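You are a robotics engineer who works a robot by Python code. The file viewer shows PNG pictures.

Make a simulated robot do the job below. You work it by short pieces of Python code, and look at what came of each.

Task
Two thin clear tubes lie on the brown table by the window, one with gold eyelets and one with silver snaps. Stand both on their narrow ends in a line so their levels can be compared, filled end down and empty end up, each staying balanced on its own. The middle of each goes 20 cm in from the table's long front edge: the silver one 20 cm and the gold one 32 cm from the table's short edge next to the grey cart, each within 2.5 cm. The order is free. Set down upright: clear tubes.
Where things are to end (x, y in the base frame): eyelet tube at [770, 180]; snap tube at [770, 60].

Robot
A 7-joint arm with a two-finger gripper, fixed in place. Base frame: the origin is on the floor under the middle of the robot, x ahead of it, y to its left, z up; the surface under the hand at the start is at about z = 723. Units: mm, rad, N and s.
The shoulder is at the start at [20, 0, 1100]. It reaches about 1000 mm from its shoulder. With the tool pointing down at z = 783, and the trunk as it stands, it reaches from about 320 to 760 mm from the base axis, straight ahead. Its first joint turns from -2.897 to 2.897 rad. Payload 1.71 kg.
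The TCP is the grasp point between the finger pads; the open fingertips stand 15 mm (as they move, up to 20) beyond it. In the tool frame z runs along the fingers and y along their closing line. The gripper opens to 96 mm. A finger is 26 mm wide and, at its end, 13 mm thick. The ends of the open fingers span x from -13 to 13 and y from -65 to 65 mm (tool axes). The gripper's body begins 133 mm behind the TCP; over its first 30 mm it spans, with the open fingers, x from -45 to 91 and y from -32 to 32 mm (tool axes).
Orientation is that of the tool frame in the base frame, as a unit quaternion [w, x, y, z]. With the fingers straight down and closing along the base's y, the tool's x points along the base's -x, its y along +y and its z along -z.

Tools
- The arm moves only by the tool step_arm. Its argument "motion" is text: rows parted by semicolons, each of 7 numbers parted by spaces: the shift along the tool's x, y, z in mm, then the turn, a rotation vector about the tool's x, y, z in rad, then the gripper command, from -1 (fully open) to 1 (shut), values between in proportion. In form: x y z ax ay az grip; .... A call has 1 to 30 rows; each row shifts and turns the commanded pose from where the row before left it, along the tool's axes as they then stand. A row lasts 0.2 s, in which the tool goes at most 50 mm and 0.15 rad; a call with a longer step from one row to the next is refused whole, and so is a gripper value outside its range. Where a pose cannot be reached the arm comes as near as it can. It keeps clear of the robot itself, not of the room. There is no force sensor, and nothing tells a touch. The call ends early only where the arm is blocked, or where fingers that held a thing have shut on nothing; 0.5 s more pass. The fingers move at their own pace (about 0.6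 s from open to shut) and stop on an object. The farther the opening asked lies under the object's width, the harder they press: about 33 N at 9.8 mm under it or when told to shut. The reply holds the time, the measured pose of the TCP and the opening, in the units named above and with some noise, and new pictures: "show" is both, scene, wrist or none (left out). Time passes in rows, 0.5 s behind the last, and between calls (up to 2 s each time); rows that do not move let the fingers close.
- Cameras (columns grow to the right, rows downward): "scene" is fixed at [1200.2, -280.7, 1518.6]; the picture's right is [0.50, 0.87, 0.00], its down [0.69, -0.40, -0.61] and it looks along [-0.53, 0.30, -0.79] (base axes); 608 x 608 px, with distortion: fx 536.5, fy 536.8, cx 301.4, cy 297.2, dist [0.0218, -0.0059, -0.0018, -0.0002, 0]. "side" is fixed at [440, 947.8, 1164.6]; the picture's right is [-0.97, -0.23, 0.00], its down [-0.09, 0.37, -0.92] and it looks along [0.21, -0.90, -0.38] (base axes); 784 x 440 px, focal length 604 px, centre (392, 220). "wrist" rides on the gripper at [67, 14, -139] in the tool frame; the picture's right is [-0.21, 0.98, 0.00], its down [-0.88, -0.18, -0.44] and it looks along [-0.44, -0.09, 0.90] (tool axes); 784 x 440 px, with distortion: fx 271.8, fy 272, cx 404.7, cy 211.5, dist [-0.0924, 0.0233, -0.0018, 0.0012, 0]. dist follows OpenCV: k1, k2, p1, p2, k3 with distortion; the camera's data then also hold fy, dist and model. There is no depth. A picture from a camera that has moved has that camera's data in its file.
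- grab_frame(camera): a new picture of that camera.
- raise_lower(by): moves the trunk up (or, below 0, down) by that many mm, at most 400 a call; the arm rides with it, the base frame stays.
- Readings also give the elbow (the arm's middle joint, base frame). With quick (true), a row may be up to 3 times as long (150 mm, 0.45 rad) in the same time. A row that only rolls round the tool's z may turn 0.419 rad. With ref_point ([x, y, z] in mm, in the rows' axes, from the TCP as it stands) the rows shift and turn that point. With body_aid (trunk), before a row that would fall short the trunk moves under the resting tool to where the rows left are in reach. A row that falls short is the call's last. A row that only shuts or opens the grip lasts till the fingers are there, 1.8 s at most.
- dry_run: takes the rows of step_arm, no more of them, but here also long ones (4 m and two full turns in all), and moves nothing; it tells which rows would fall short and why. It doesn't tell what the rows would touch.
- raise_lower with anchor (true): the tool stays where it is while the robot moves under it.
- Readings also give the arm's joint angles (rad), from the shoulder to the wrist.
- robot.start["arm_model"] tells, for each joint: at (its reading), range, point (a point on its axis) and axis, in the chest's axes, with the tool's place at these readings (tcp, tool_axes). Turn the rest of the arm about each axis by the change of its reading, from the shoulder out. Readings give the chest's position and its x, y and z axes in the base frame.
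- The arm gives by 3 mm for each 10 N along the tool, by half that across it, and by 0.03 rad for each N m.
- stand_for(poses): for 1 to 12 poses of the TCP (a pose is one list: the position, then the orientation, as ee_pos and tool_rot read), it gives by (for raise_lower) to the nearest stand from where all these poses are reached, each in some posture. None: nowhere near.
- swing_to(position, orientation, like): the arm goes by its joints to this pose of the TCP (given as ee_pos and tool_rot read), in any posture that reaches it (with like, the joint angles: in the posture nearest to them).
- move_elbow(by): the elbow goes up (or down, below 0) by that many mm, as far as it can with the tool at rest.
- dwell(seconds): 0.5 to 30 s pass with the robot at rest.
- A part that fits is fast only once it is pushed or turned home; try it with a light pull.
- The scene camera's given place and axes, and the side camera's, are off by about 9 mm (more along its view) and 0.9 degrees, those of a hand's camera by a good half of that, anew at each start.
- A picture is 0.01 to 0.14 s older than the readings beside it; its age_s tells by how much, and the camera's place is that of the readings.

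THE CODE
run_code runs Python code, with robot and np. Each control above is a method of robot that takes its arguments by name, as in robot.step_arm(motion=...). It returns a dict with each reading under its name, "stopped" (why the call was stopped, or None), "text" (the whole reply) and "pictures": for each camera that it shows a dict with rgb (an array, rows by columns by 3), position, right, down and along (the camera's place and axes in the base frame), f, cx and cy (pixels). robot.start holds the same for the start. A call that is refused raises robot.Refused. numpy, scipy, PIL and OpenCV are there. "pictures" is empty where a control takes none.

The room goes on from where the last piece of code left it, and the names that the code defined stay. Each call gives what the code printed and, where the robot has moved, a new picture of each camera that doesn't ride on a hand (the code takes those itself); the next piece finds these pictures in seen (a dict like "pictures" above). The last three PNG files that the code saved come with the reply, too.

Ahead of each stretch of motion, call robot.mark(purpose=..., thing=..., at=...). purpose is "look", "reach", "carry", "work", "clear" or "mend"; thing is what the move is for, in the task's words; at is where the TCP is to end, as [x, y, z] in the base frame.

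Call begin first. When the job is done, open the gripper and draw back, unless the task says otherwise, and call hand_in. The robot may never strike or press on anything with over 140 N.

Request:
begin()

```text
The code runs in /workdir/runs/start0.
clock: 0.0
ee_pos: [599.4, -8.9, 955.5]
tool_rot: [-0.001, 0.0, 1.0, -0.001]
finger_gap: 95.8
joint angles: [-0.073, 0.641, -0.133, 1.599, 0.103, 0.894, -0.096]
elbow: [292.4, 14.2, 1396.5]
trunk travel left (down, up): [-178.0, 207.0]
chest position: [18.7, -0.0, 1100.7]
chest axes: [[0.9999, -0.0002, -0.0167], [0.0002, 1.0, 0.0], [0.0167, 0.0, 0.9999]]
at 0 s; pictures: scene, side
```

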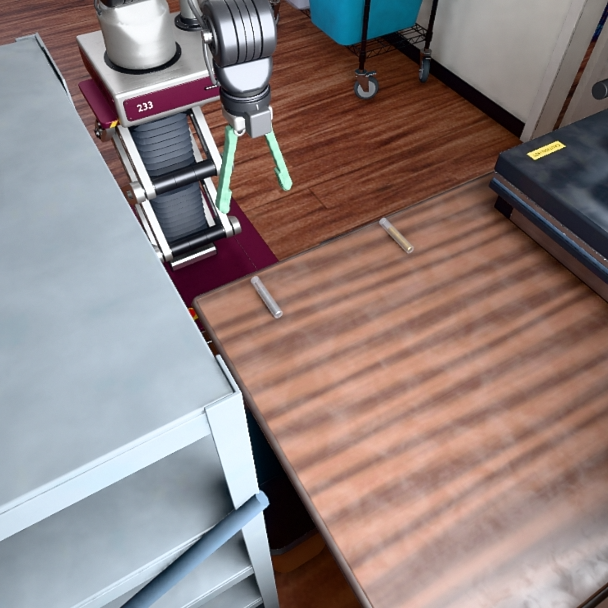

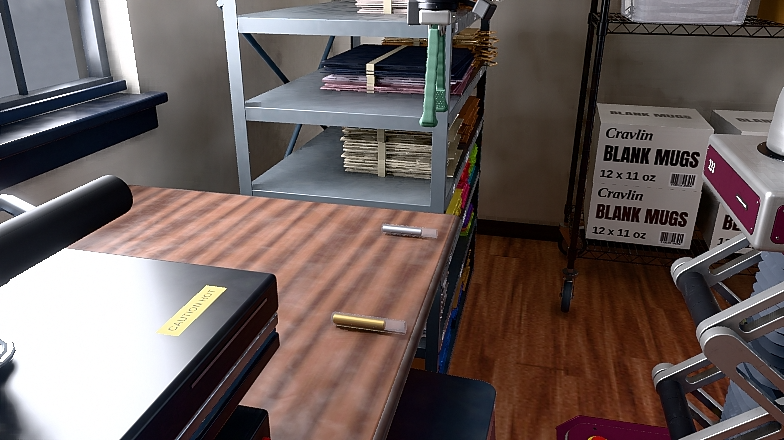

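```python
import numpy as np, cv2
from PIL import Image
print(robot.start.keys())
print(robot.start['text'])
print(robot.start['arm_model'])
P={}
for c in ['scene','side','wrist']:
    r=robot.grab_frame(camera=c)
    P[c]=r['pictures'][c]
    print(c,{k:v for k,v in P[c].items() if k!='rgb'})
def crop(p,box,s,name):
    im=Image.fromarray(p['rgb']).crop(box)
    im=im.resize((im.width*s,im.height*s),Image.BICUBIC); im.save(name)
crop(P['scene'],(180,190,440,350),5,'a.png')
crop(P['side'],(300,200,480,360),6,'b.png')
crop(P['wrist'],(0,0,784,440),2,'c.png')
```

```text
dict_keys(['stopped', 'text', 'clock', 'ee_pos', 'tool_rot', 'finger_gap', 'joint angles', 'elbow', 'trunk travel left (down, up)', 'chest position', 'chest axes', 'pictures', 'arm_model'])
clock: 0.0
ee_pos: [599.4, -8.9, 955.5]
tool_rot: [-0.001, 0.0, 1.0, -0.001]
finger_gap: 95.8
joint angles: [-0.073, 0.641, -0.133, 1.599, 0.103, 0.894, -0.096]
elbow: [292.4, 14.2, 1396.5]
trunk travel left (down, up): [-178.0, 207.0]
chest position: [18.7, -0.0, 1100.7]
chest axes: [[0.9999, -0.0002, -0.0167], [0.0002, 1.0, 0.0], [0.0167, 0.0, 0.9999]]
{'at': [-0.07313, 0.64054, -0.13247, 1.59837, 0.10263, 0.89431, -0.09669], 'range': [[-2.86234, 2.86234], [-1.46608, 2.05949], [-2.56563, 2.56563], [0.03491, 2.56563], [-2.86234, 2.86234], [-2.00713, 2.00713], [-3.00197, 3.00197]], 'point': [[4.5, 0.0, -168.9], [1.6, 0.0, 0.5], [72.0, 5.2, 98.5], [267.4, 14.7, 304.9], [376.7, 8.2, 270.6], [559.2, -9.0, 132.8], [561.5, -9.0, 62.8]], 'axis': [[0.0167, 0.0, -0.9999], [-0.073, 0.9973, -0.0012], [0.5825, 0.0436, 0.8116], [0.0346, 0.9963, -0.0784], [0.7958, -0.0749, -0.601], [0.0963, 0.9953, 0.0034], [0.032, 0.0004, -0.9995]], 'slides': [False, False, False, False, False, False, False], 'tcp': [567.5, -8.9, -124.1], 'tool_axes':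 [[-0.9995, -0.0001, -0.032], [-0.0001, 1.0, 0.0004], [0.032, 0.0004, -0.9995]]}
scene {'position': array([1200.2, -280.7, 1518.6]), 'right': array([0.499 , 0.8666, 0.    ]), 'down': array([ 0.6872, -0.3957, -0.6092]), 'along': array([-0.5279,  0.304 , -0.793 ]), 'f': 536.5, 'cx': 301.4, 'cy': 297.2, 'fy': 536.8, 'dist': array([ 0.0218, -0.0059, -0.0018, -0.0002,  0.    ]), 'model': 'radial', 'age_s': 0.066}
side {'position': array([ 440. ,  947.8, 1164.6]), 'right': array([-0.973 , -0.2309,  0.    ]), 'down': array([-0.0879,  0.3702, -0.9248]), 'along': array([ 0.2135, -0.8998, -0.3805]), 'f': 604.4, 'cx': 392.0, 'cy': 220.0, 'age_s': 0.089}
wrist {'position': array([ 531. ,    5.3, 1094.8]), 'right': array([ 2.065e-01,  9.784e-01, -8.000e-04]), 'down': array([ 0.8769, -0.1847,  0.4438]), 'along': array([ 0.4341, -0.0924, -0.8961]), 'f': 271.8, 'cx': 404.7, 'cy': 211.5, 'fy': 272.0, 'dist': array([-0.0924,  0.0233, -0.0018,  0.0012,  0.    ]), 'model': 'radial', 'age_s': 0.038}
at 0 s; pictures: a.png, b.png, c.png
```

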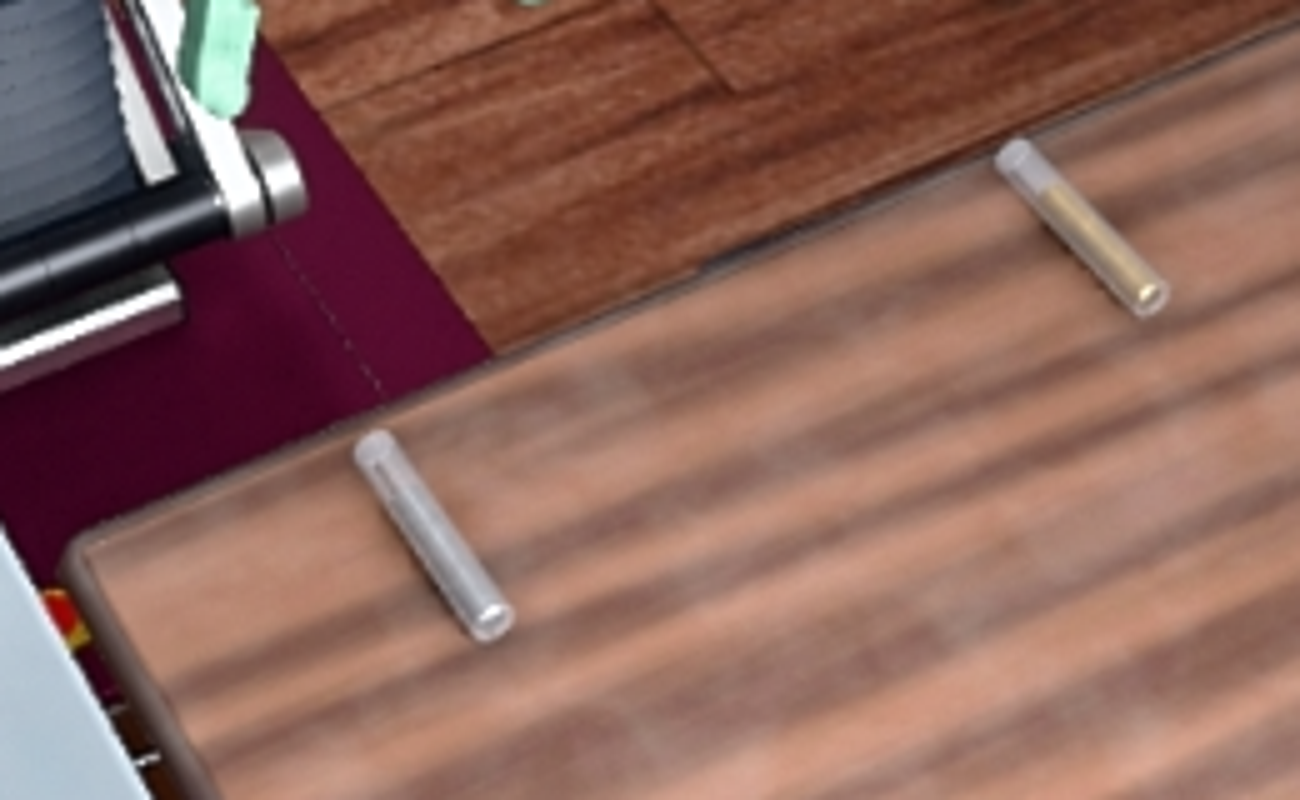

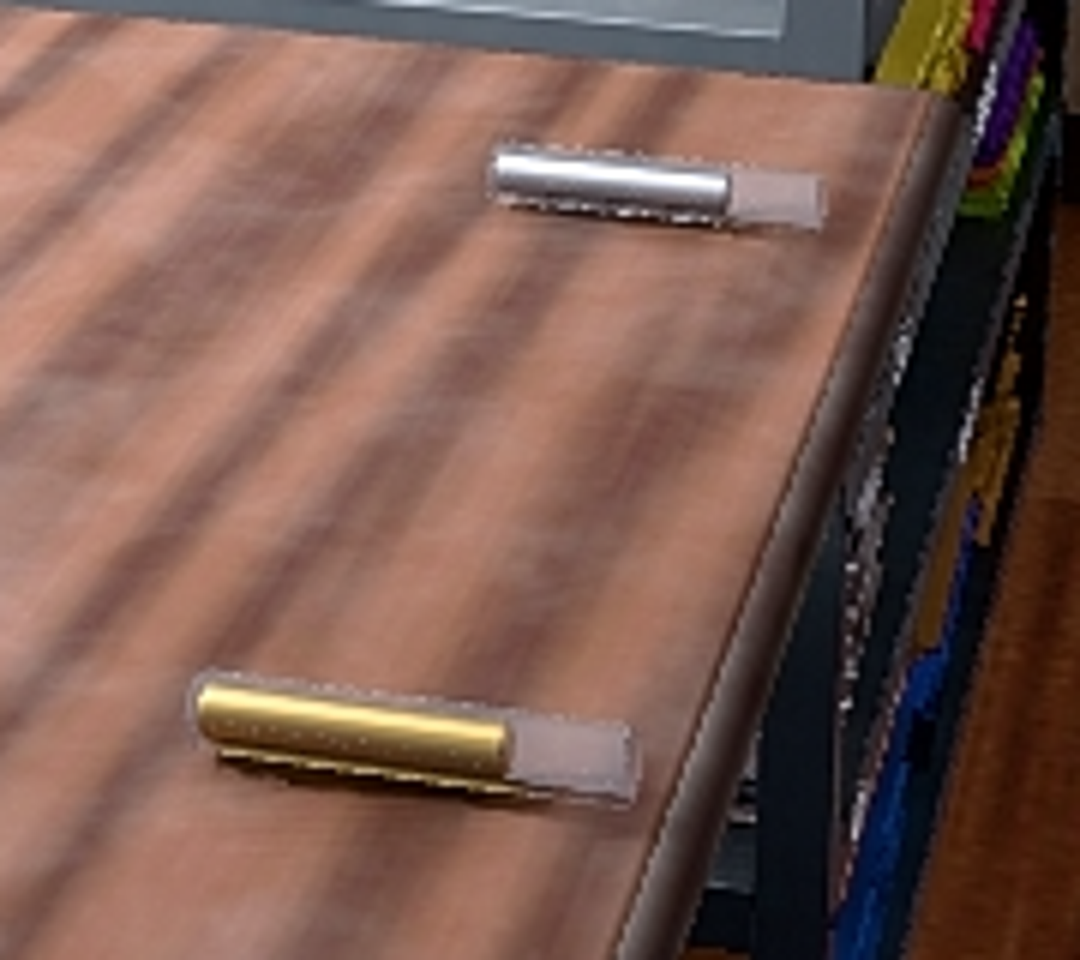

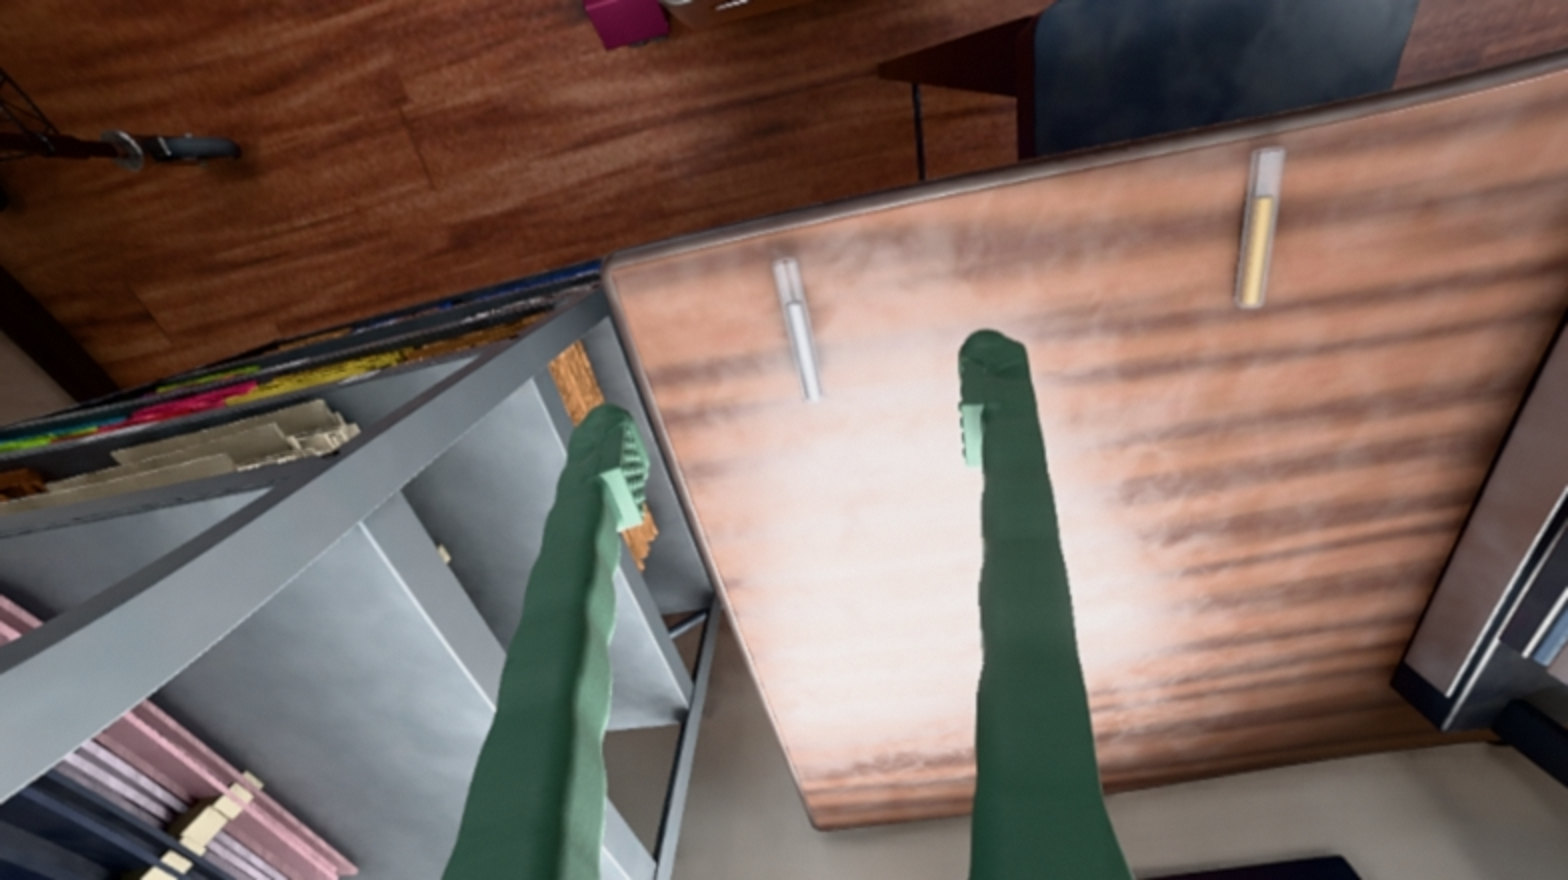

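```python
from scipy.spatial.transform import Rotation as Rot
def Kd(p):
    K=np.array([[p['f'],0,p['cx']],[0,p.get('fy',p['f']),p['cy']],[0,0,1.]])
    return K,np.array(p.get('dist',np.zeros(5)),float)
def ray(p,uv):
    K,d=Kd(p)
    n=cv2.undistortPointsIter(np.array([[uv]],float),K,d,None,None,(3,100,1e-9))[0,0]
    v=n[0]*np.array(p['right'])+n[1]*np.array(p['down'])+np.array(p['along'])
    return np.array(p['position'],float),v/np.linalg.norm(v)
def onz(p,uv,z):
    o,v=ray(p,uv); return o+v*(z-o[2])/v[2]
def proj(p,X):
    K,d=Kd(p); X=np.atleast_2d(X).astype(float)
    M=np.array([p['right'],p['down'],p['along']])
    c=(X-p['position'])@M.T
    return cv2.projectPoints(c,np.zeros(3),np.zeros(3),K,d)[0][:,0]
def tri(rs):
    A=np.zeros((3,3));b=np.zeros(3)
    for o,v in rs:
        M=np.eye(3)-np.outer(v,v);A+=M;b+=M@o
    X=np.linalg.solve(A,b)
    return X,[round(float(np.linalg.norm(np.cross(X-o,v))),1) for o,v in rs]
np.set_printoptions(precision=3,suppress=True)
def c2p(xy,box,s): return (box[0]+xy[0]/s-0.5,box[1]+xy[1]/s-0.5)
pts={'S_empty':((372,447),(822,203),(785,261)),'S_full':((493,622),(493,170),(812,401)),
'G_empty':((1013,155),(634,765),(1270,151)),'G_full':((1150,298),(200,710),(1249,306))}
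for k,(a,b,c) in pts.items():
    a=c2p(a,(180,190),5);b=c2p(b,(300,200),6);c=c2p(c,(0,0),2)
    print(k,onz(P['scene'],a,732),onz(P['side'],b,732),onz(P['wrist'],c,732),tri([ray(P['scene'],a),ray(P['side'],b),ray(P['wrist'],c)]))
print('corner',onz(P['scene'],c2p((72,540),(180,190),5),723),onz(P['wrist'],c2p((605,260),(0,0),2),723),onz(P['side'],c2p((955,92),(300,200),6),723))
crop(P['scene'],(190,70,320,230),7,'a.png')
crop(P['side'],(380,0,500,140),7,'b.png')
crop(P['wrist'],(260,60,680,300),4,'c.png')
```

```text
S_empty [593.663 -35.444 732.   ] [590.985 -32.678 732.   ] [587.284 -23.881 732.   ] (array([589.642, -29.682, 730.012]), [5.0, 3.2, 6.0])
S_full [688.506 -34.583 732.   ] [692.401 -34.325 732.   ] [688.687 -27.105 732.   ] (array([689.599, -30.852, 732.41 ]), [3.9, 2.2, 3.9])
G_empty [586.467 265.828 732.   ] [580.492 280.65  732.   ] [579.026 291.233 732.   ] (array([579.959, 279.119, 730.941]), [10.4, 0.8, 10.3])
G_full [679.463 266.51  732.   ] [680.308 280.967 732.   ] [680.13  290.345 732.   ] (array([678.278, 278.524, 732.093]), [10.2, 2.9, 9.3])
corner [ 571.093 -150.058  723.   ] [ 561.514 -143.638  723.   ] [ 566.731 -152.582  723.   ]
at 0 s; pictures: a.png, b.png, c.png
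```

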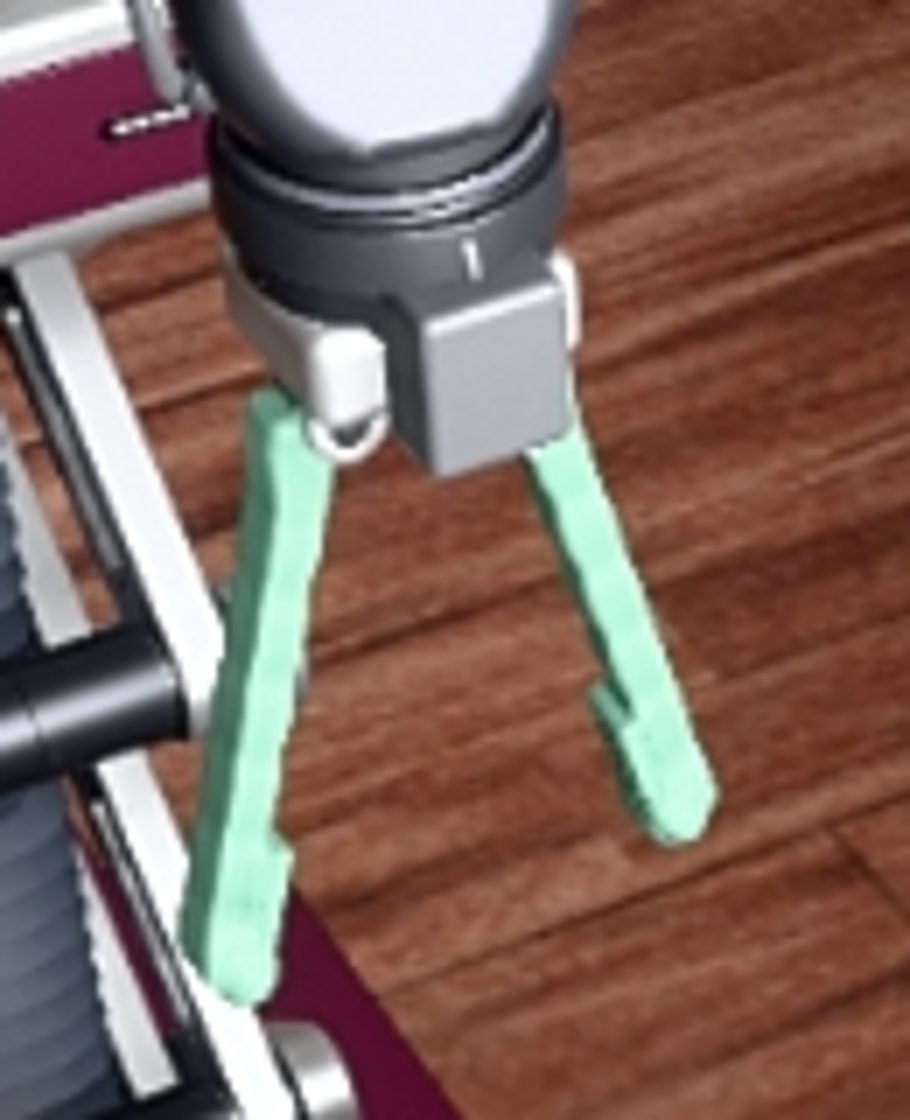

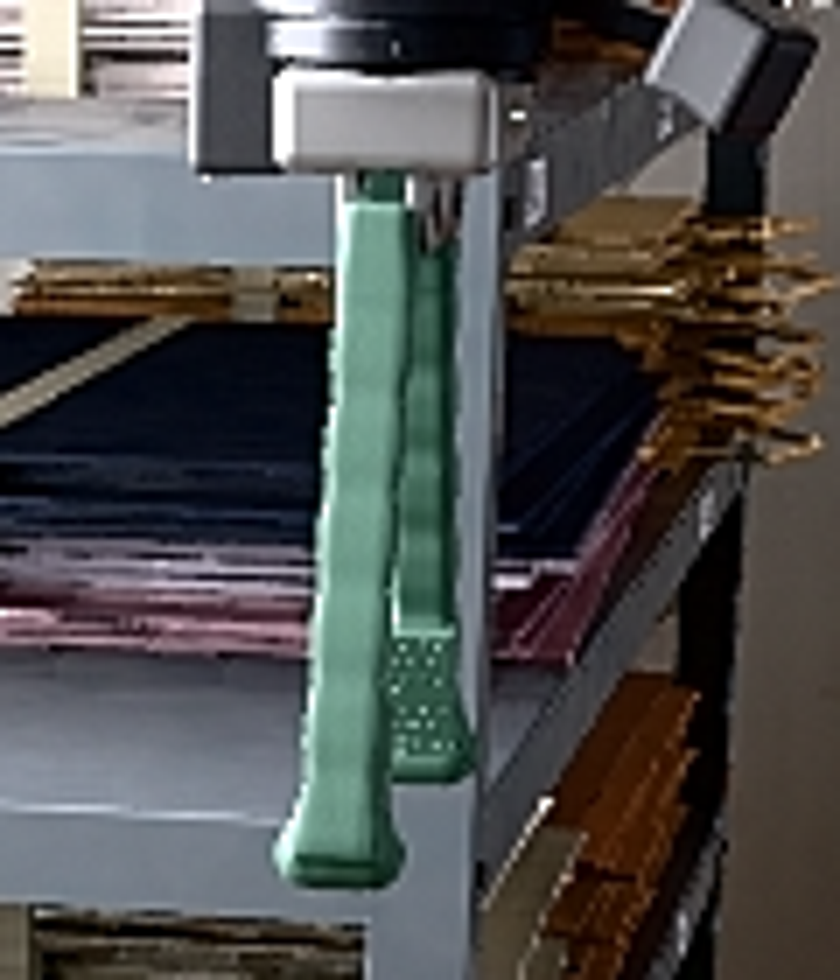

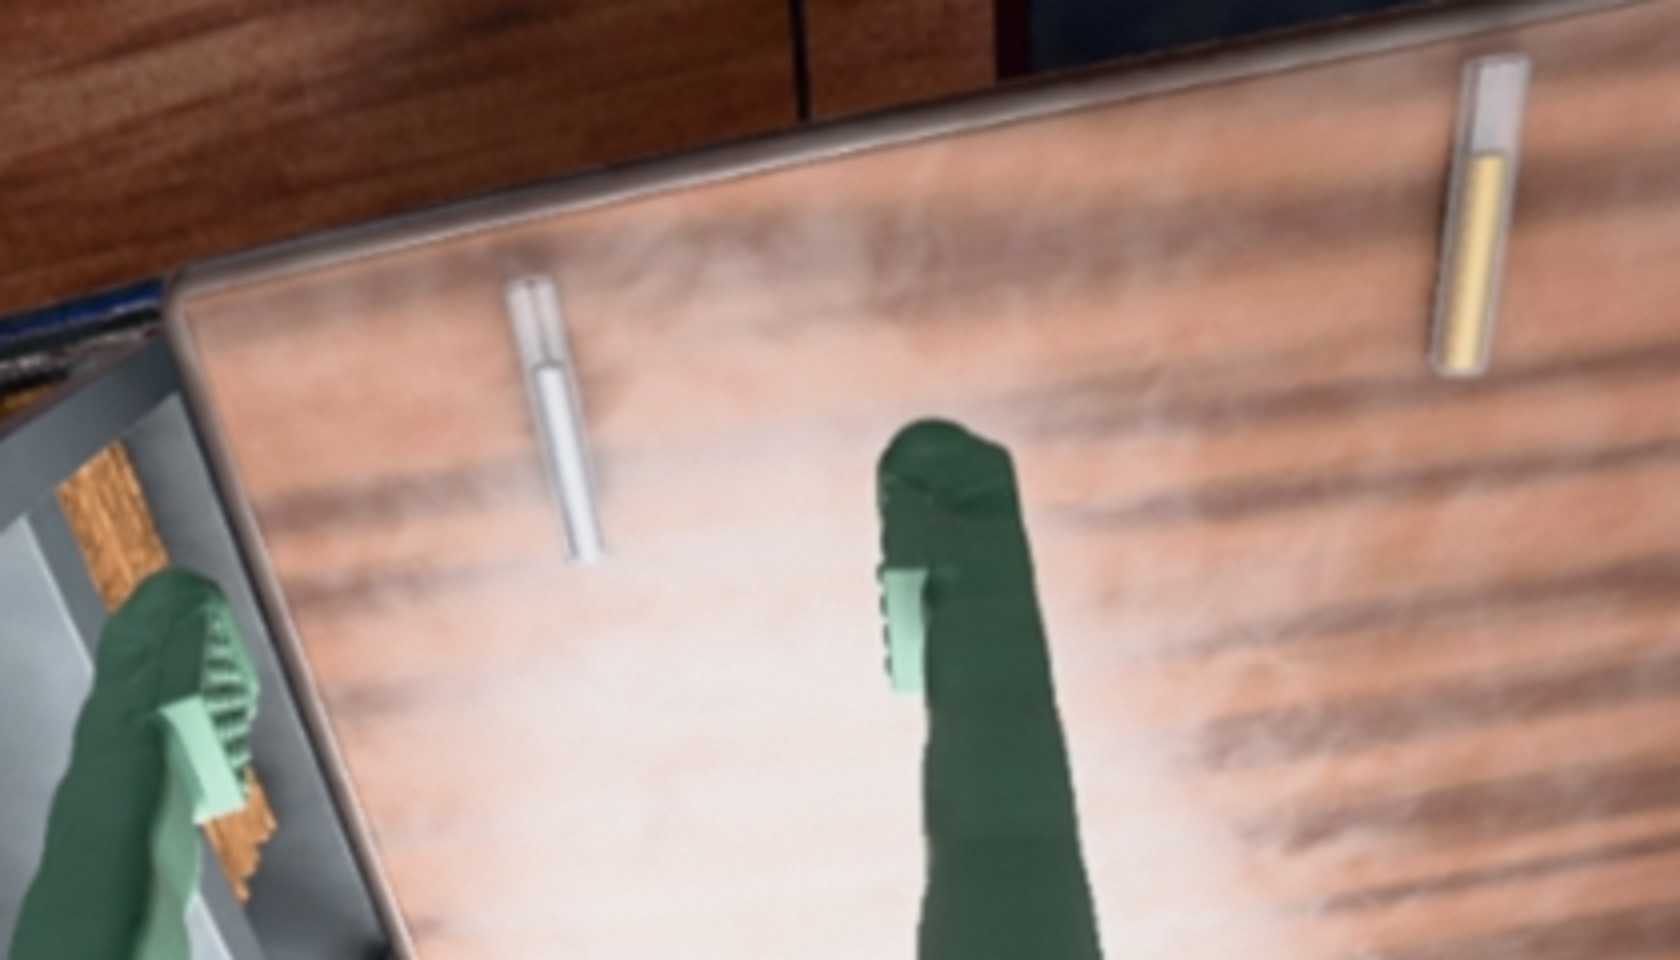

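```python
am=robot.start['arm_model']
Q0=np.array(am['at']);RNG=np.array(am['range']);PT=np.array(am['point']);AX=np.array(am['axis']);AX/=np.linalg.norm(AX,axis=1)[:,None]
CH=np.array(robot.start['chest position']);CA=np.array(robot.start['chest axes']).T
def fk(q,full=False):
    R=np.eye(3);t=np.zeros(3);ps=[];axs=[]
    for i in range(7):
        ps.append(CH+CA@(R@PT[i]+t));axs.append(CA@R@AX[i])
        Ri=Rot.from_rotvec(AX[i]*(q[i]-Q0[i])).as_matrix()
        t=t+R@(PT[i]-Ri@PT[i]);R=R@Ri
    p=CH+CA@(R@np.array(am['tcp'])+t);Rt=CA@R@np.array(am['tool_axes']).T
    return (p,Rt,np.array(ps),np.array(axs)) if full else (p,Rt)
print(fk(Q0,True))
def ik(p,R,q,it=60):
    q=np.array(q,float)
    for _ in range(it):
        pp,RR,ps,axs=fk(q,True)
        e=np.r_[(p-pp)/300,Rot.from_matrix(R@RR.T).as_rotvec()]
        if np.linalg.norm(e)<1e-4:break
        J=np.vstack([np.cross(axs,pp-ps).T/300,axs.T])
        dq=J.T@np.linalg.solve(J@J.T+1e-3*np.eye(6),e)
        q=np.clip(q+dq*min(1,0.3/np.abs(dq).max()),RNG[:,0],RNG[:,1])
    return q,np.linalg.norm(e)
def Rz(a): return Rot.from_euler('z',a,degrees=True).as_matrix()
def Rg(t,yaw=0):
    t=np.radians(t);return Rz(yaw)@np.array([[-np.cos(t),0,-np.sin(t)],[0,1,0],[np.sin(t),0,-np.cos(t)]]).T
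def Rp(t,psi):
    t=np.radians(t);return Rz(psi)@np.array([[np.sin(t),0,np.cos(t)],[0,-1,0],[np.cos(t),0,-np.sin(t)]]).T
for name,g,pl in [('S',[620,-30,745],[760,60,795]),('G',[610,280,745],[760,180,795])]:
  for t in [0,15,30,45]:
    qg,e=ik(np.array(g),Rg(t),Q0)
    print(name,t,'grasp',qg,round(e,4))
    for psi in [-60,-40,-20,20,40,60]:
        q=qg.copy();rv=Rot.from_matrix(Rp(t,psi)@Rg(t).T).as_rotvec();em=0;qs=[];ws=[]
        for s in np.linspace(0,1,25):
            p=np.array(g)*(1-s)+np.array(pl)*s+[0,0,70*np.sin(np.pi*s)]
            q,e=ik(p,Rot.from_rotvec(rv*s).as_matrix()@Rg(t),q);em=max(em,e);qs.append(q);ws.append(fk(q,True)[2][5])
        ws=np.array(ws)
        print('   ',psi,q.round(2),round(em,3),'maxstep',np.abs(np.diff(qs,axis=0)).max().round(2),'wrist y',ws[:,1].min().round(),ws[:,1].max().round())
print('cart post top',tri([ray(P['scene'],(240,392)),ray(P['side'],(437,100))]))
for uv in [(490,178),(497,155),(607,295),(495,205)]:
    print([onz(P['scene'],uv,z).round() for z in (723,800,850,900)])
print(tri([ray(P['scene'],(498,155)),ray(P['side'],(275,275))]))
print(onz(P['wrist'],(697,340),723))
```

```text
(array([584.069,  -9.014, 967.135]), array([[-1.   ,  0.   ,  0.015],
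       [ 0.   ,  1.   ,  0.   ],
       [-0.015,  0.   , -1.   ]]), array([[  20.379,   -0.001,  931.742],
       [  20.308,   -0.   , 1101.173],
       [  92.339,    5.186, 1197.988],
       [ 291.168,   14.647, 1401.104],
       [ 399.883,    8.125, 1364.982],
       [ 580.06 ,   -9.112, 1224.148],
       [ 581.191,   -9.112, 1154.117]]), array([[ 0.   , -0.   , -1.   ],
       [-0.073,  0.997,  0.   ],
       [ 0.596,  0.043,  0.802],
       [ 0.033,  0.996, -0.079],
       [ 0.786, -0.075, -0.614],
       [ 0.097,  0.995,  0.002],
       [ 0.015,  0.   , -1.   ]]))
S 0 grasp [-0.008  1.087 -0.095  1.441  0.145  0.62  -0.154] 0.0
    -60 [-0.57  1.85 -0.71  0.43 -0.88  1.34 -0.96] 0.003 maxstep 0.1 wrist y -30.0 289.0
    -40 [-0.83  1.73 -0.85  1.16 -1.2   0.8  -0.39] 0.0 maxstep 0.07 wrist y -30.0 260.0
    -20 [-1.05  2.06 -1.32  1.47 -1.73  0.34  0.61] 0.0 maxstep 0.31 wrist y -30.0 229.0
    20 [ 0.73  1.8   0.97  1.55  2.23  0.83 -0.71] 0.0 maxstep 0.14 wrist y -184.0 -28.0
    40 [0.63 1.65 0.73 1.33 1.67 0.84 0.04] 0.0 maxstep 0.1 wrist y -197.0 -30.0
    60 [0.47 1.68 0.51 0.88 1.27 1.15 0.63] 0.0 maxstep 0.1 wrist y -205.0 -30.0
S 15 grasp [ 0.043  1.003 -0.018  1.715  0.174  0.164 -0.219] 0.0001
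    -60 [-0.63  1.63 -0.6   0.77 -0.81  1.09 -0.96] 0.0 maxstep 0.09 wrist y -30.0 275.0
    -40 [-0.87  1.62 -0.91  1.29 -1.02  0.47 -0.57] 0.0 maxstep 0.09 wrist y -30.0 231.0
    -20 [-1.07  2.06 -1.48  1.58 -0.28 -0.27 -0.82] 0.022 maxstep 0.42 wrist y -30.0 187.0
    20 [ 0.88  2.06  1.44  1.65 -0.1  -0.5   1.25] 0.002 maxstep 0.38 wrist y -136.0 -25.0
    40 [0.69 1.56 0.84 1.44 1.7  0.46 0.  ] 0.0 maxstep 0.13 wrist y -156.0 -30.0
    60 [0.46 1.5  0.44 1.06 1.21 0.94 0.7 ] 0.0 maxstep 0.1 wrist y -175.0 -30.0
S 30 grasp [ 0.158  1.001  0.121  1.92   0.144 -0.3   -0.268] 0.0
    -60 [-0.61  1.49 -0.58  0.9  -0.61  0.9  -1.13] 0.0 maxstep 0.09 wrist y -30.0 253.0
    -40 [-0.81  1.46 -0.86  1.34 -0.69  0.3  -1.03] 0.0 maxstep 0.09 wrist y -30.0 203.0
    -20 [-0.94  1.66 -1.19  1.59 -0.43 -0.33 -1.19] 0.0 maxstep 0.09 wrist y -30.0 142.0
    20 [ 0.82  1.91  1.46  1.65  0.45 -0.66  0.94] 0.0 maxstep 0.09 wrist y -78.0 -16.0
    40 [ 0.75  1.58  1.08  1.47  1.3  -0.04  0.32] 0.0 maxstep 0.18 wrist y -106.0 -30.0
    60 [0.39 1.36 0.36 1.14 1.1  0.78 0.89] 0.0 maxstep 0.1 wrist y -136.0 -30.0
S 45 grasp [ 0.229  1.077  0.186  2.049  0.026 -0.753 -0.233] 0.0001
    -60 [-0.49  1.36 -0.4   0.94 -0.53  0.84 -1.32] 0.0 maxstep 0.09 wrist y -30.0 217.0
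    -40 [-0.57  1.25 -0.52  1.29 -0.65  0.37 -1.38] 0.0 maxstep 0.08 wrist y -30.0 177.0
    -20 [-0.64  1.25 -0.71  1.5  -0.67 -0.1  -1.53] 0.0 maxstep 0.07 wrist y -30.0 122.0
    20 [ 0.6   1.41  1.02  1.56  0.89 -0.47  1.19] 0.0 maxstep 0.08 wrist y -30.0 -2.0
    40 [0.3  1.17 0.35 1.41 1.3  0.3  0.99] 0.0 maxstep 0.07 wrist y -57.0 -20.0
    60 [0.19 1.25 0.09 1.13 1.05 0.77 1.13] 0.0 maxstep 0.09 wrist y -97.0 -22.0
G 0 grasp [-0.5    1.193 -0.109  1.172  0.144  0.784  0.357] 0.0
    -60 [-0.68  1.84 -0.6   0.33 -0.87  1.5  -1.03] 0.269 maxstep 0.36 wrist y 280.0 415.0
    -40 [-0.18  2.06 -0.89  0.03 -0.93  1.98 -1.9 ] 1.763 maxstep 0.34 wrist y 109.0 426.0
    -20 [-1.05  1.82 -1.03  1.27 -1.4   0.58 -0.05] 0.0 maxstep 0.11 wrist y 268.0 429.0
    20 [ 0.6   2.06  1.29  1.52 -0.8  -0.74  1.98] 0.093 maxstep 0.68 wrist y 14.0 280.0
    40 [ 0.57  1.8   1.    1.37  1.8   0.62 -0.31] 0.0 maxstep 0.09 wrist y -17.0 280.0
    60 [0.37 1.68 0.65 1.02 1.35 0.96 0.47] 0.0 maxstep 0.06 wrist y -48.0 280.0
G 15 grasp [-0.624  1.103 -0.214  1.466  0.157  0.36   0.408] 0.0
    -60 [-0.59  1.87 -0.65  0.05 -0.62  1.5  -1.23] 0.118 maxstep 0.28 wrist y 280.0 400.0
    -40 [-0.84  1.57 -0.65  0.99 -0.99  0.83 -0.81] 0.0 maxstep 0.11 wrist y 280.0 400.0
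    -20 [-1.11  1.79 -1.19  1.39 -1.4   0.14 -0.01] 0.0 maxstep 0.2 wrist y 265.0 381.0
    20 [ 0.63  2.06  1.45  1.62 -0.19 -0.7   1.39] 0.0 maxstep 0.25 wrist y 56.0 280.0
    40 [ 0.7   2.06  1.53  1.48  0.55 -0.21  0.54] 0.027 maxstep 0.43 wrist y 11.0 280.0
    60 [0.37 1.51 0.61 1.16 1.29 0.72 0.57] 0.0 maxstep 0.07 wrist y -35.0 280.0
G 30 grasp [-0.795  1.106 -0.359  1.671  0.268 -0.025  0.427] 0.0
    -60 [-0.6   1.68 -0.46  0.31 -0.59  1.32 -1.26] 0.044 maxstep 0.14 wrist y 280.0 376.0
    -40 [-0.77  1.43 -0.55  1.06 -0.84  0.68 -1.04] 0.0 maxstep 0.09 wrist y 280.0 349.0
    -20 [-1.02  1.56 -1.05  1.41 -0.99 -0.02 -0.69] 0.0 maxstep 0.11 wrist y 256.0 322.0
    20 [ 0.52  1.7   1.23  1.62  0.27 -0.74  1.49] 0.0 maxstep 0.08 wrist y 99.0 280.0
    40 [ 0.61  1.71  1.26  1.49  0.7  -0.3   0.84] 0.0 maxstep 0.09 wrist y 37.0 280.0
    60 [0.28 1.36 0.49 1.21 1.17 0.56 0.83] 0.0 maxstep 0.07 wrist y -13.0 280.0
G 45 grasp [-0.915  1.171 -0.416  1.794  0.496 -0.39   0.339] 0.0
    -60 [-0.53  1.58 -0.32  0.37 -0.5   1.25 -1.39] 0.0 maxstep 0.14 wrist y 270.0 337.0
    -40 [-0.61  1.31 -0.33  1.04 -0.72  0.67 -1.34] 0.0 maxstep 0.08 wrist y 268.0 297.0
    -20 [-0.66  1.22 -0.46  1.33 -0.99  0.22 -1.26] 0.0 maxstep 0.07 wrist y 242.0 280.0
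    20 [ 0.25  1.27  0.75  1.51  0.77 -0.42  1.69] 0.0 maxstep 0.07 wrist y 118.0 280.0
    40 [0.25 1.25 0.62 1.4  1.25 0.01 0.99] 0.0 maxstep 0.09 wrist y 63.0 280.0
    60 [-0.01  1.23  0.06  1.17  1.18  0.65  1.15] 0.0 maxstep 0.06 wrist y 23.0 280.0
cart post top (array([ 736.581, -204.556,  878.715]), [122.5, 122.5])
[array([590., 559., 723.]), array([649., 478., 800.]), array([687., 425., 850.]), array([726., 372., 900.])]
[array([537., 628., 723.]), array([601., 540., 800.]), array([642., 483., 850.]), array([684., 426., 900.])]
[array([951., 520., 723.]), array([975., 443., 800.]), array([991., 392., 850.]), array([1006.,  342.,  900.])]
[array([662., 508., 723.]), array([714., 432., 800.]), array([748., 382., 850.]), array([782., 333., 900.])]
(array([675.309, 447.694, 883.452]), [4.1, 4.1])
[1164.634  543.263  723.   ]
at 0 s; pictures: none, as the robot has not moved
```

```python
def q2R(q): return Rot.from_quat([q[1],q[2],q[3],q[0]]).as_matrix()
def R2q(R):
    q=Rot.from_matrix(R).as_quat();return [q[3],q[0],q[1],q[2]]
def pose(r): return np.array(r['ee_pos'],float),q2R(r['tool_rot'])
def gr(w): return float(np.clip(1-2*w/96,-1,1))
def rows(cur,wps):
    p,R=cur;out=[]
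    for pn,Rn,w in wps:
        d=R.T@(pn-p);a=Rot.from_matrix(R.T@Rn).as_rotvec()
        out.append(' '.join('%.3f'%x for x in d)+' '+' '.join('%.5f'%x for x in a)+' %.4f'%gr(w));p,R=pn,Rn
    return '; '.join(out)
def slerp(Ra,Rb,s): return Rot.from_rotvec(Rot.from_matrix(Rb@Ra.T).as_rotvec()*s).as_matrix()@Ra
def ease(s): return s*s*(3-2*s)
def avg(c,n=6):
    rs=[robot.grab_frame(camera=c) for _ in range(n)]
    p=dict(rs[0]['pictures'][c]);p['rgb']=np.mean([r['pictures'][c]['rgb'] for r in rs],0).round().astype(np.uint8)
    for k in ['position','right','down','along']: p[k]=np.mean([r['pictures'][c][k] for r in rs],0)
    return p,rs
def overlay(p,X,box,s,name):
    im=np.array(Image.fromarray(p['rgb']).crop(box).resize(((box[2]-box[0])*s,(box[3]-box[1])*s),Image.BICUBIC))
    for u,v in proj(p,X): cv2.drawMarker(im,(int((u+.5-box[0])*s),int((v+.5-box[1])*s)),(255,0,0),cv2.MARKER_CROSS,10,1)
    Image.fromarray(im).save(name)
A0={}
for c in ['scene','side','wrist']: A0[c],rs=avg(c)
print(rs[0].keys(),rs[0]['text'],[r['pictures']['wrist']['position'] for r in rs])
p0,R0=pose(robot.start)
F=np.array([[x,y,z] for x,z in [(13,9),(-13,9),(0,15)] for y in (-65,-52,52,65)]+[[0,48,0],[0,-48,0]])@R0.T+p0
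overlay(A0['scene'],F,(190,130,320,230),8,'a.png');overlay(A0['side'],F,(400,70,470,140),12,'b.png');overlay(A0['wrist'],F,(260,130,560,300),5,'c.png')
T=30
for psi in (-30,-40,-50):
    g=np.array([610,-30,745.]);pl=np.array([760,66,800.])
    w=[(g+[-15,0,50],Rg(T),50),(g,Rg(T),50),(g+[0,0,50],Rg(T),10)]
    for s in np.linspace(0,1,19)[1:]:
        w.append((g*(1-s)+pl*s+[0,0,50+30*np.sin(np.pi*s)],slerp(Rg(T),Rp(T,psi),s),10))
    w.append((pl,Rp(T,psi),10))
    print(psi,robot.dry_run(motion=rows((p0,R0),w))['text'])
```

```text
dict_keys(['stopped', 'text', 'taken', 'pictures']) taken [array([ 531. ,    5.3, 1094.8]), array([ 531. ,    5.3, 1094.8]), array([ 531. ,    5.3, 1094.8]), array([ 531. ,    5.3, 1094.8]), array([ 531. ,    5.3, 1094.8]), array([ 531. ,    5.3, 1094.8])]
-30 every row is in reach
-40 every row is in reach
-50 every row is in reach
at 0 s; pictures: scene, side, a.png, b.png, c.png
```

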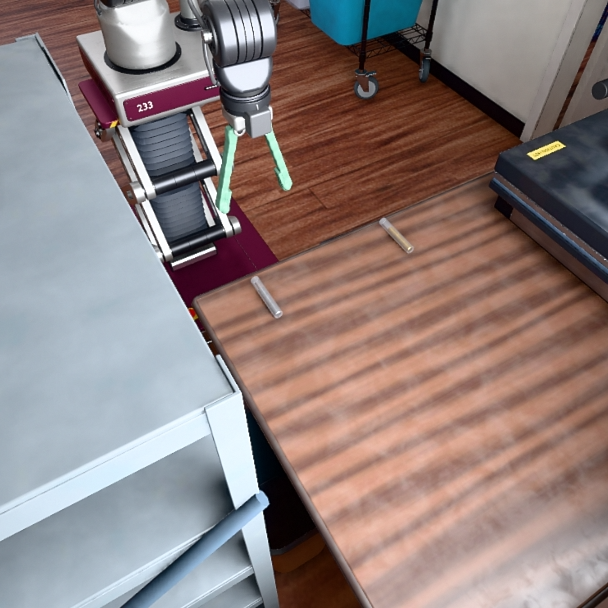

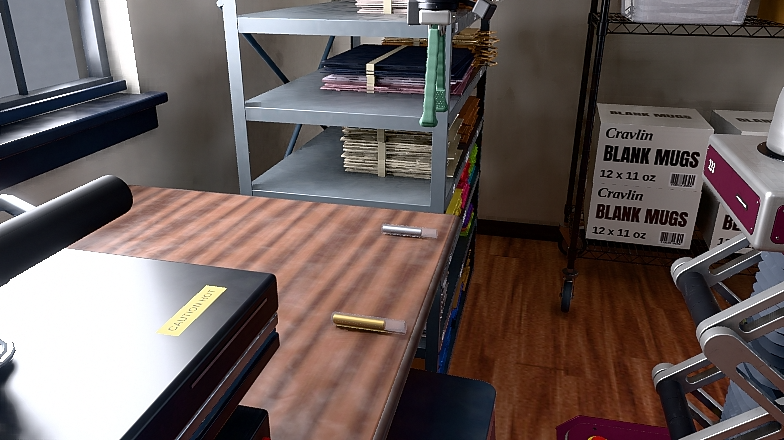

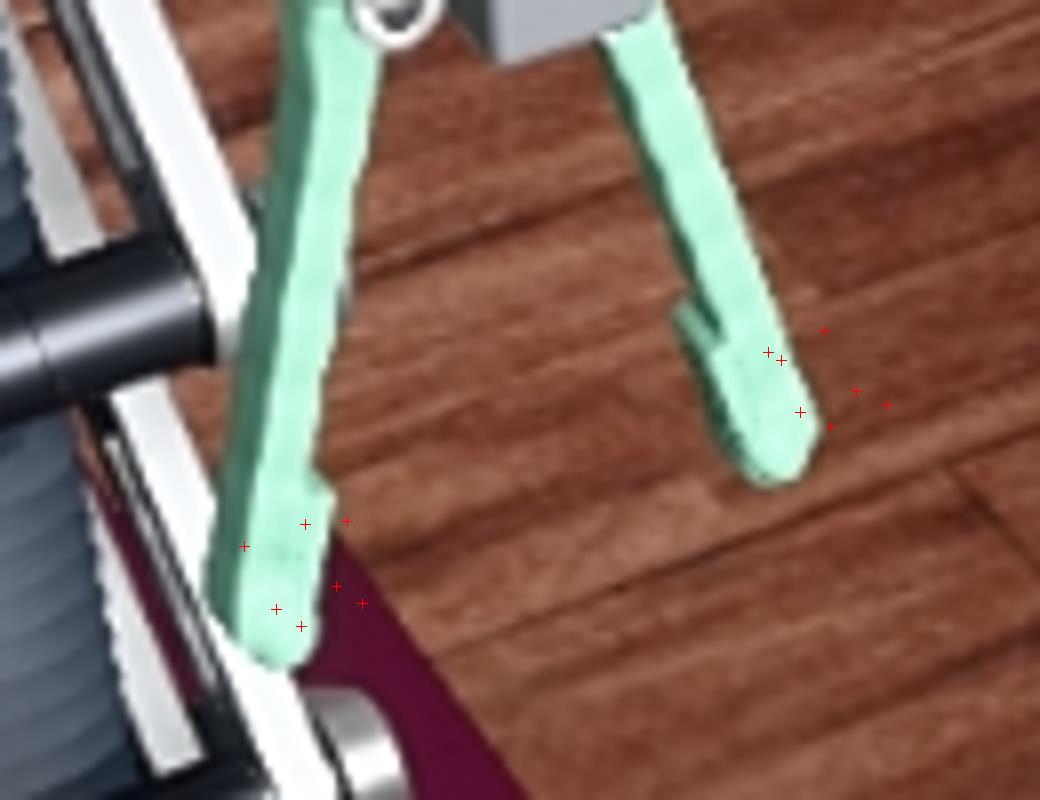

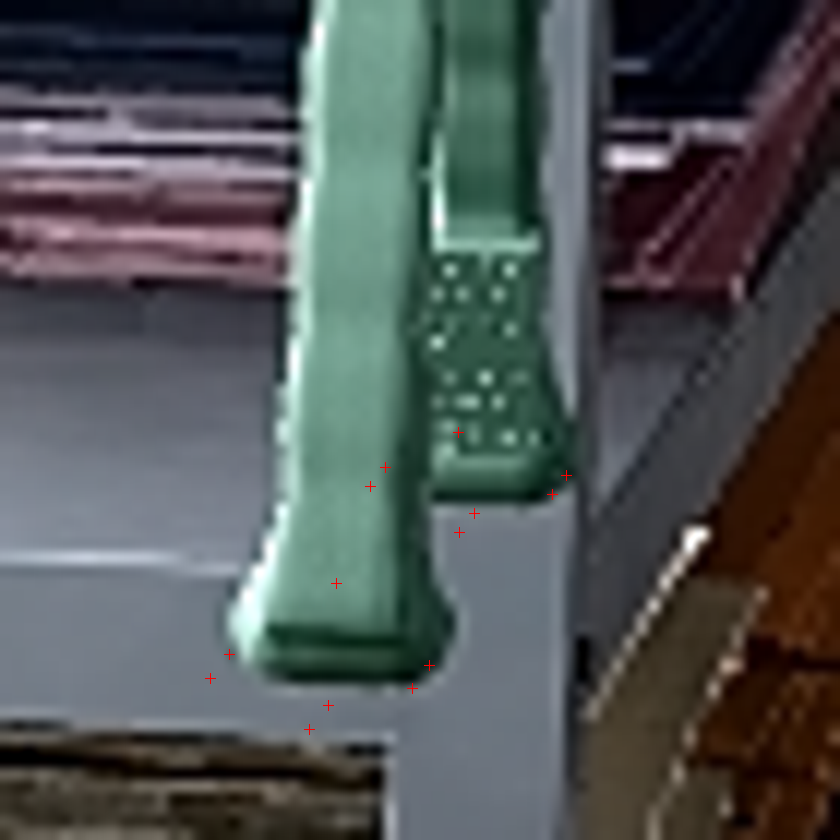

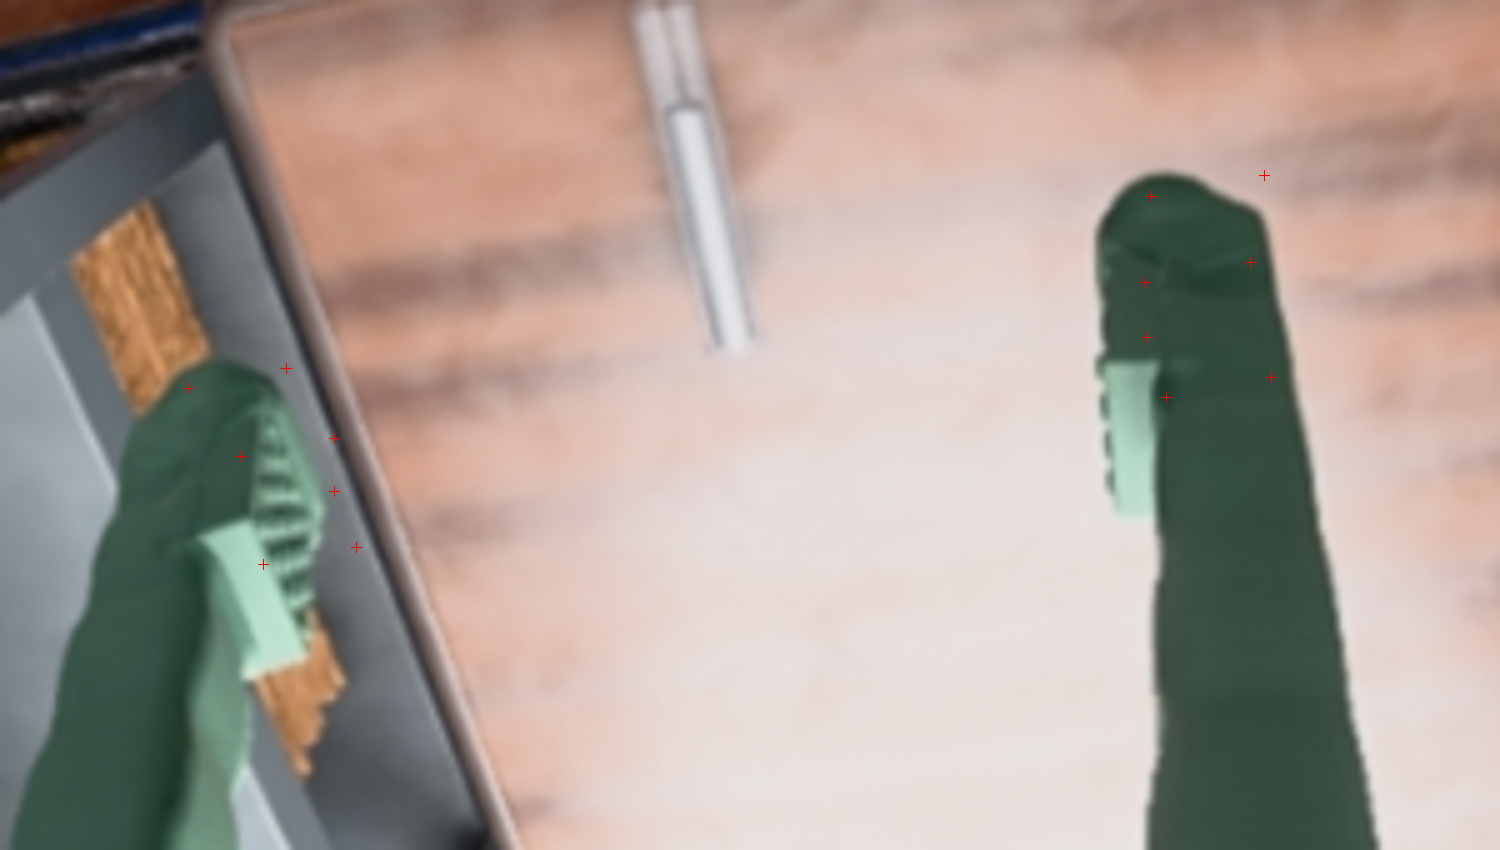

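```python
cur=(p0,R0);curw=96
LOG=[]
def go(wps,**k):
    global cur,curw
    r=robot.step_arm(motion=rows(cur,wps),**k)
    cur=(wps[-1][0],wps[-1][1]);curw=wps[-1][2]
    p,R=pose(r);print(r['text']);print('stopped',r['stopped'],'err',p-cur[0],np.degrees(Rot.from_matrix(R@cur[1].T).as_rotvec()))
    LOG.append(r);return r
def line(a,b,n,e=True):
    return [(a[0]+(b[0]-a[0])*s,slerp(a[1],b[1],s),a[2]+(b[2]-a[2])*s) for s in [(ease(i/n) if e else i/n) for i in range(1,n+1)]]
pre=np.array([603.,-22,783])
robot.mark(purpose='reach',thing='snap tube',at=pre.tolist())
r=go(line((*cur,96),(pre,Rg(T),50),8))
A1={c:avg(c)[0] for c in ['scene','side','wrist']}
crop(A1['wrist'],(0,0,784,440),2,'a.png');crop(A1['side'],(360,160,480,260),9,'b.png');crop(A1['scene'],(200,220,320,330),8,'c.png')
```

```text
clock: 2.9
ee_pos: [600.5, -22.5, 783.5]
tool_rot: [0.259, 0.002, 0.966, 0.002]
finger_gap: 48.8
joint angles: [0.148, 0.855, 0.12, 2.082, 0.12, -0.333, -0.218]
elbow: [345.7, -43.6, 1333.7]
joints allow a turn about the tool's z of: [5.236, -5.061]
trunk travel left (down, up): [-178.0, 207.0]
chest position: [18.6, -0.0, 1100.7]
chest axes: [[0.9999, -0.0002, -0.0166], [0.0002, 1.0, 0.0], [0.0166, 0.0, 0.9999]]
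stopped None err [-2.5 -0.5  0.5] [ 0.281 -0.018 -0.162]
at 3 s; pictures: scene, side, a.png, b.png, c.png
```

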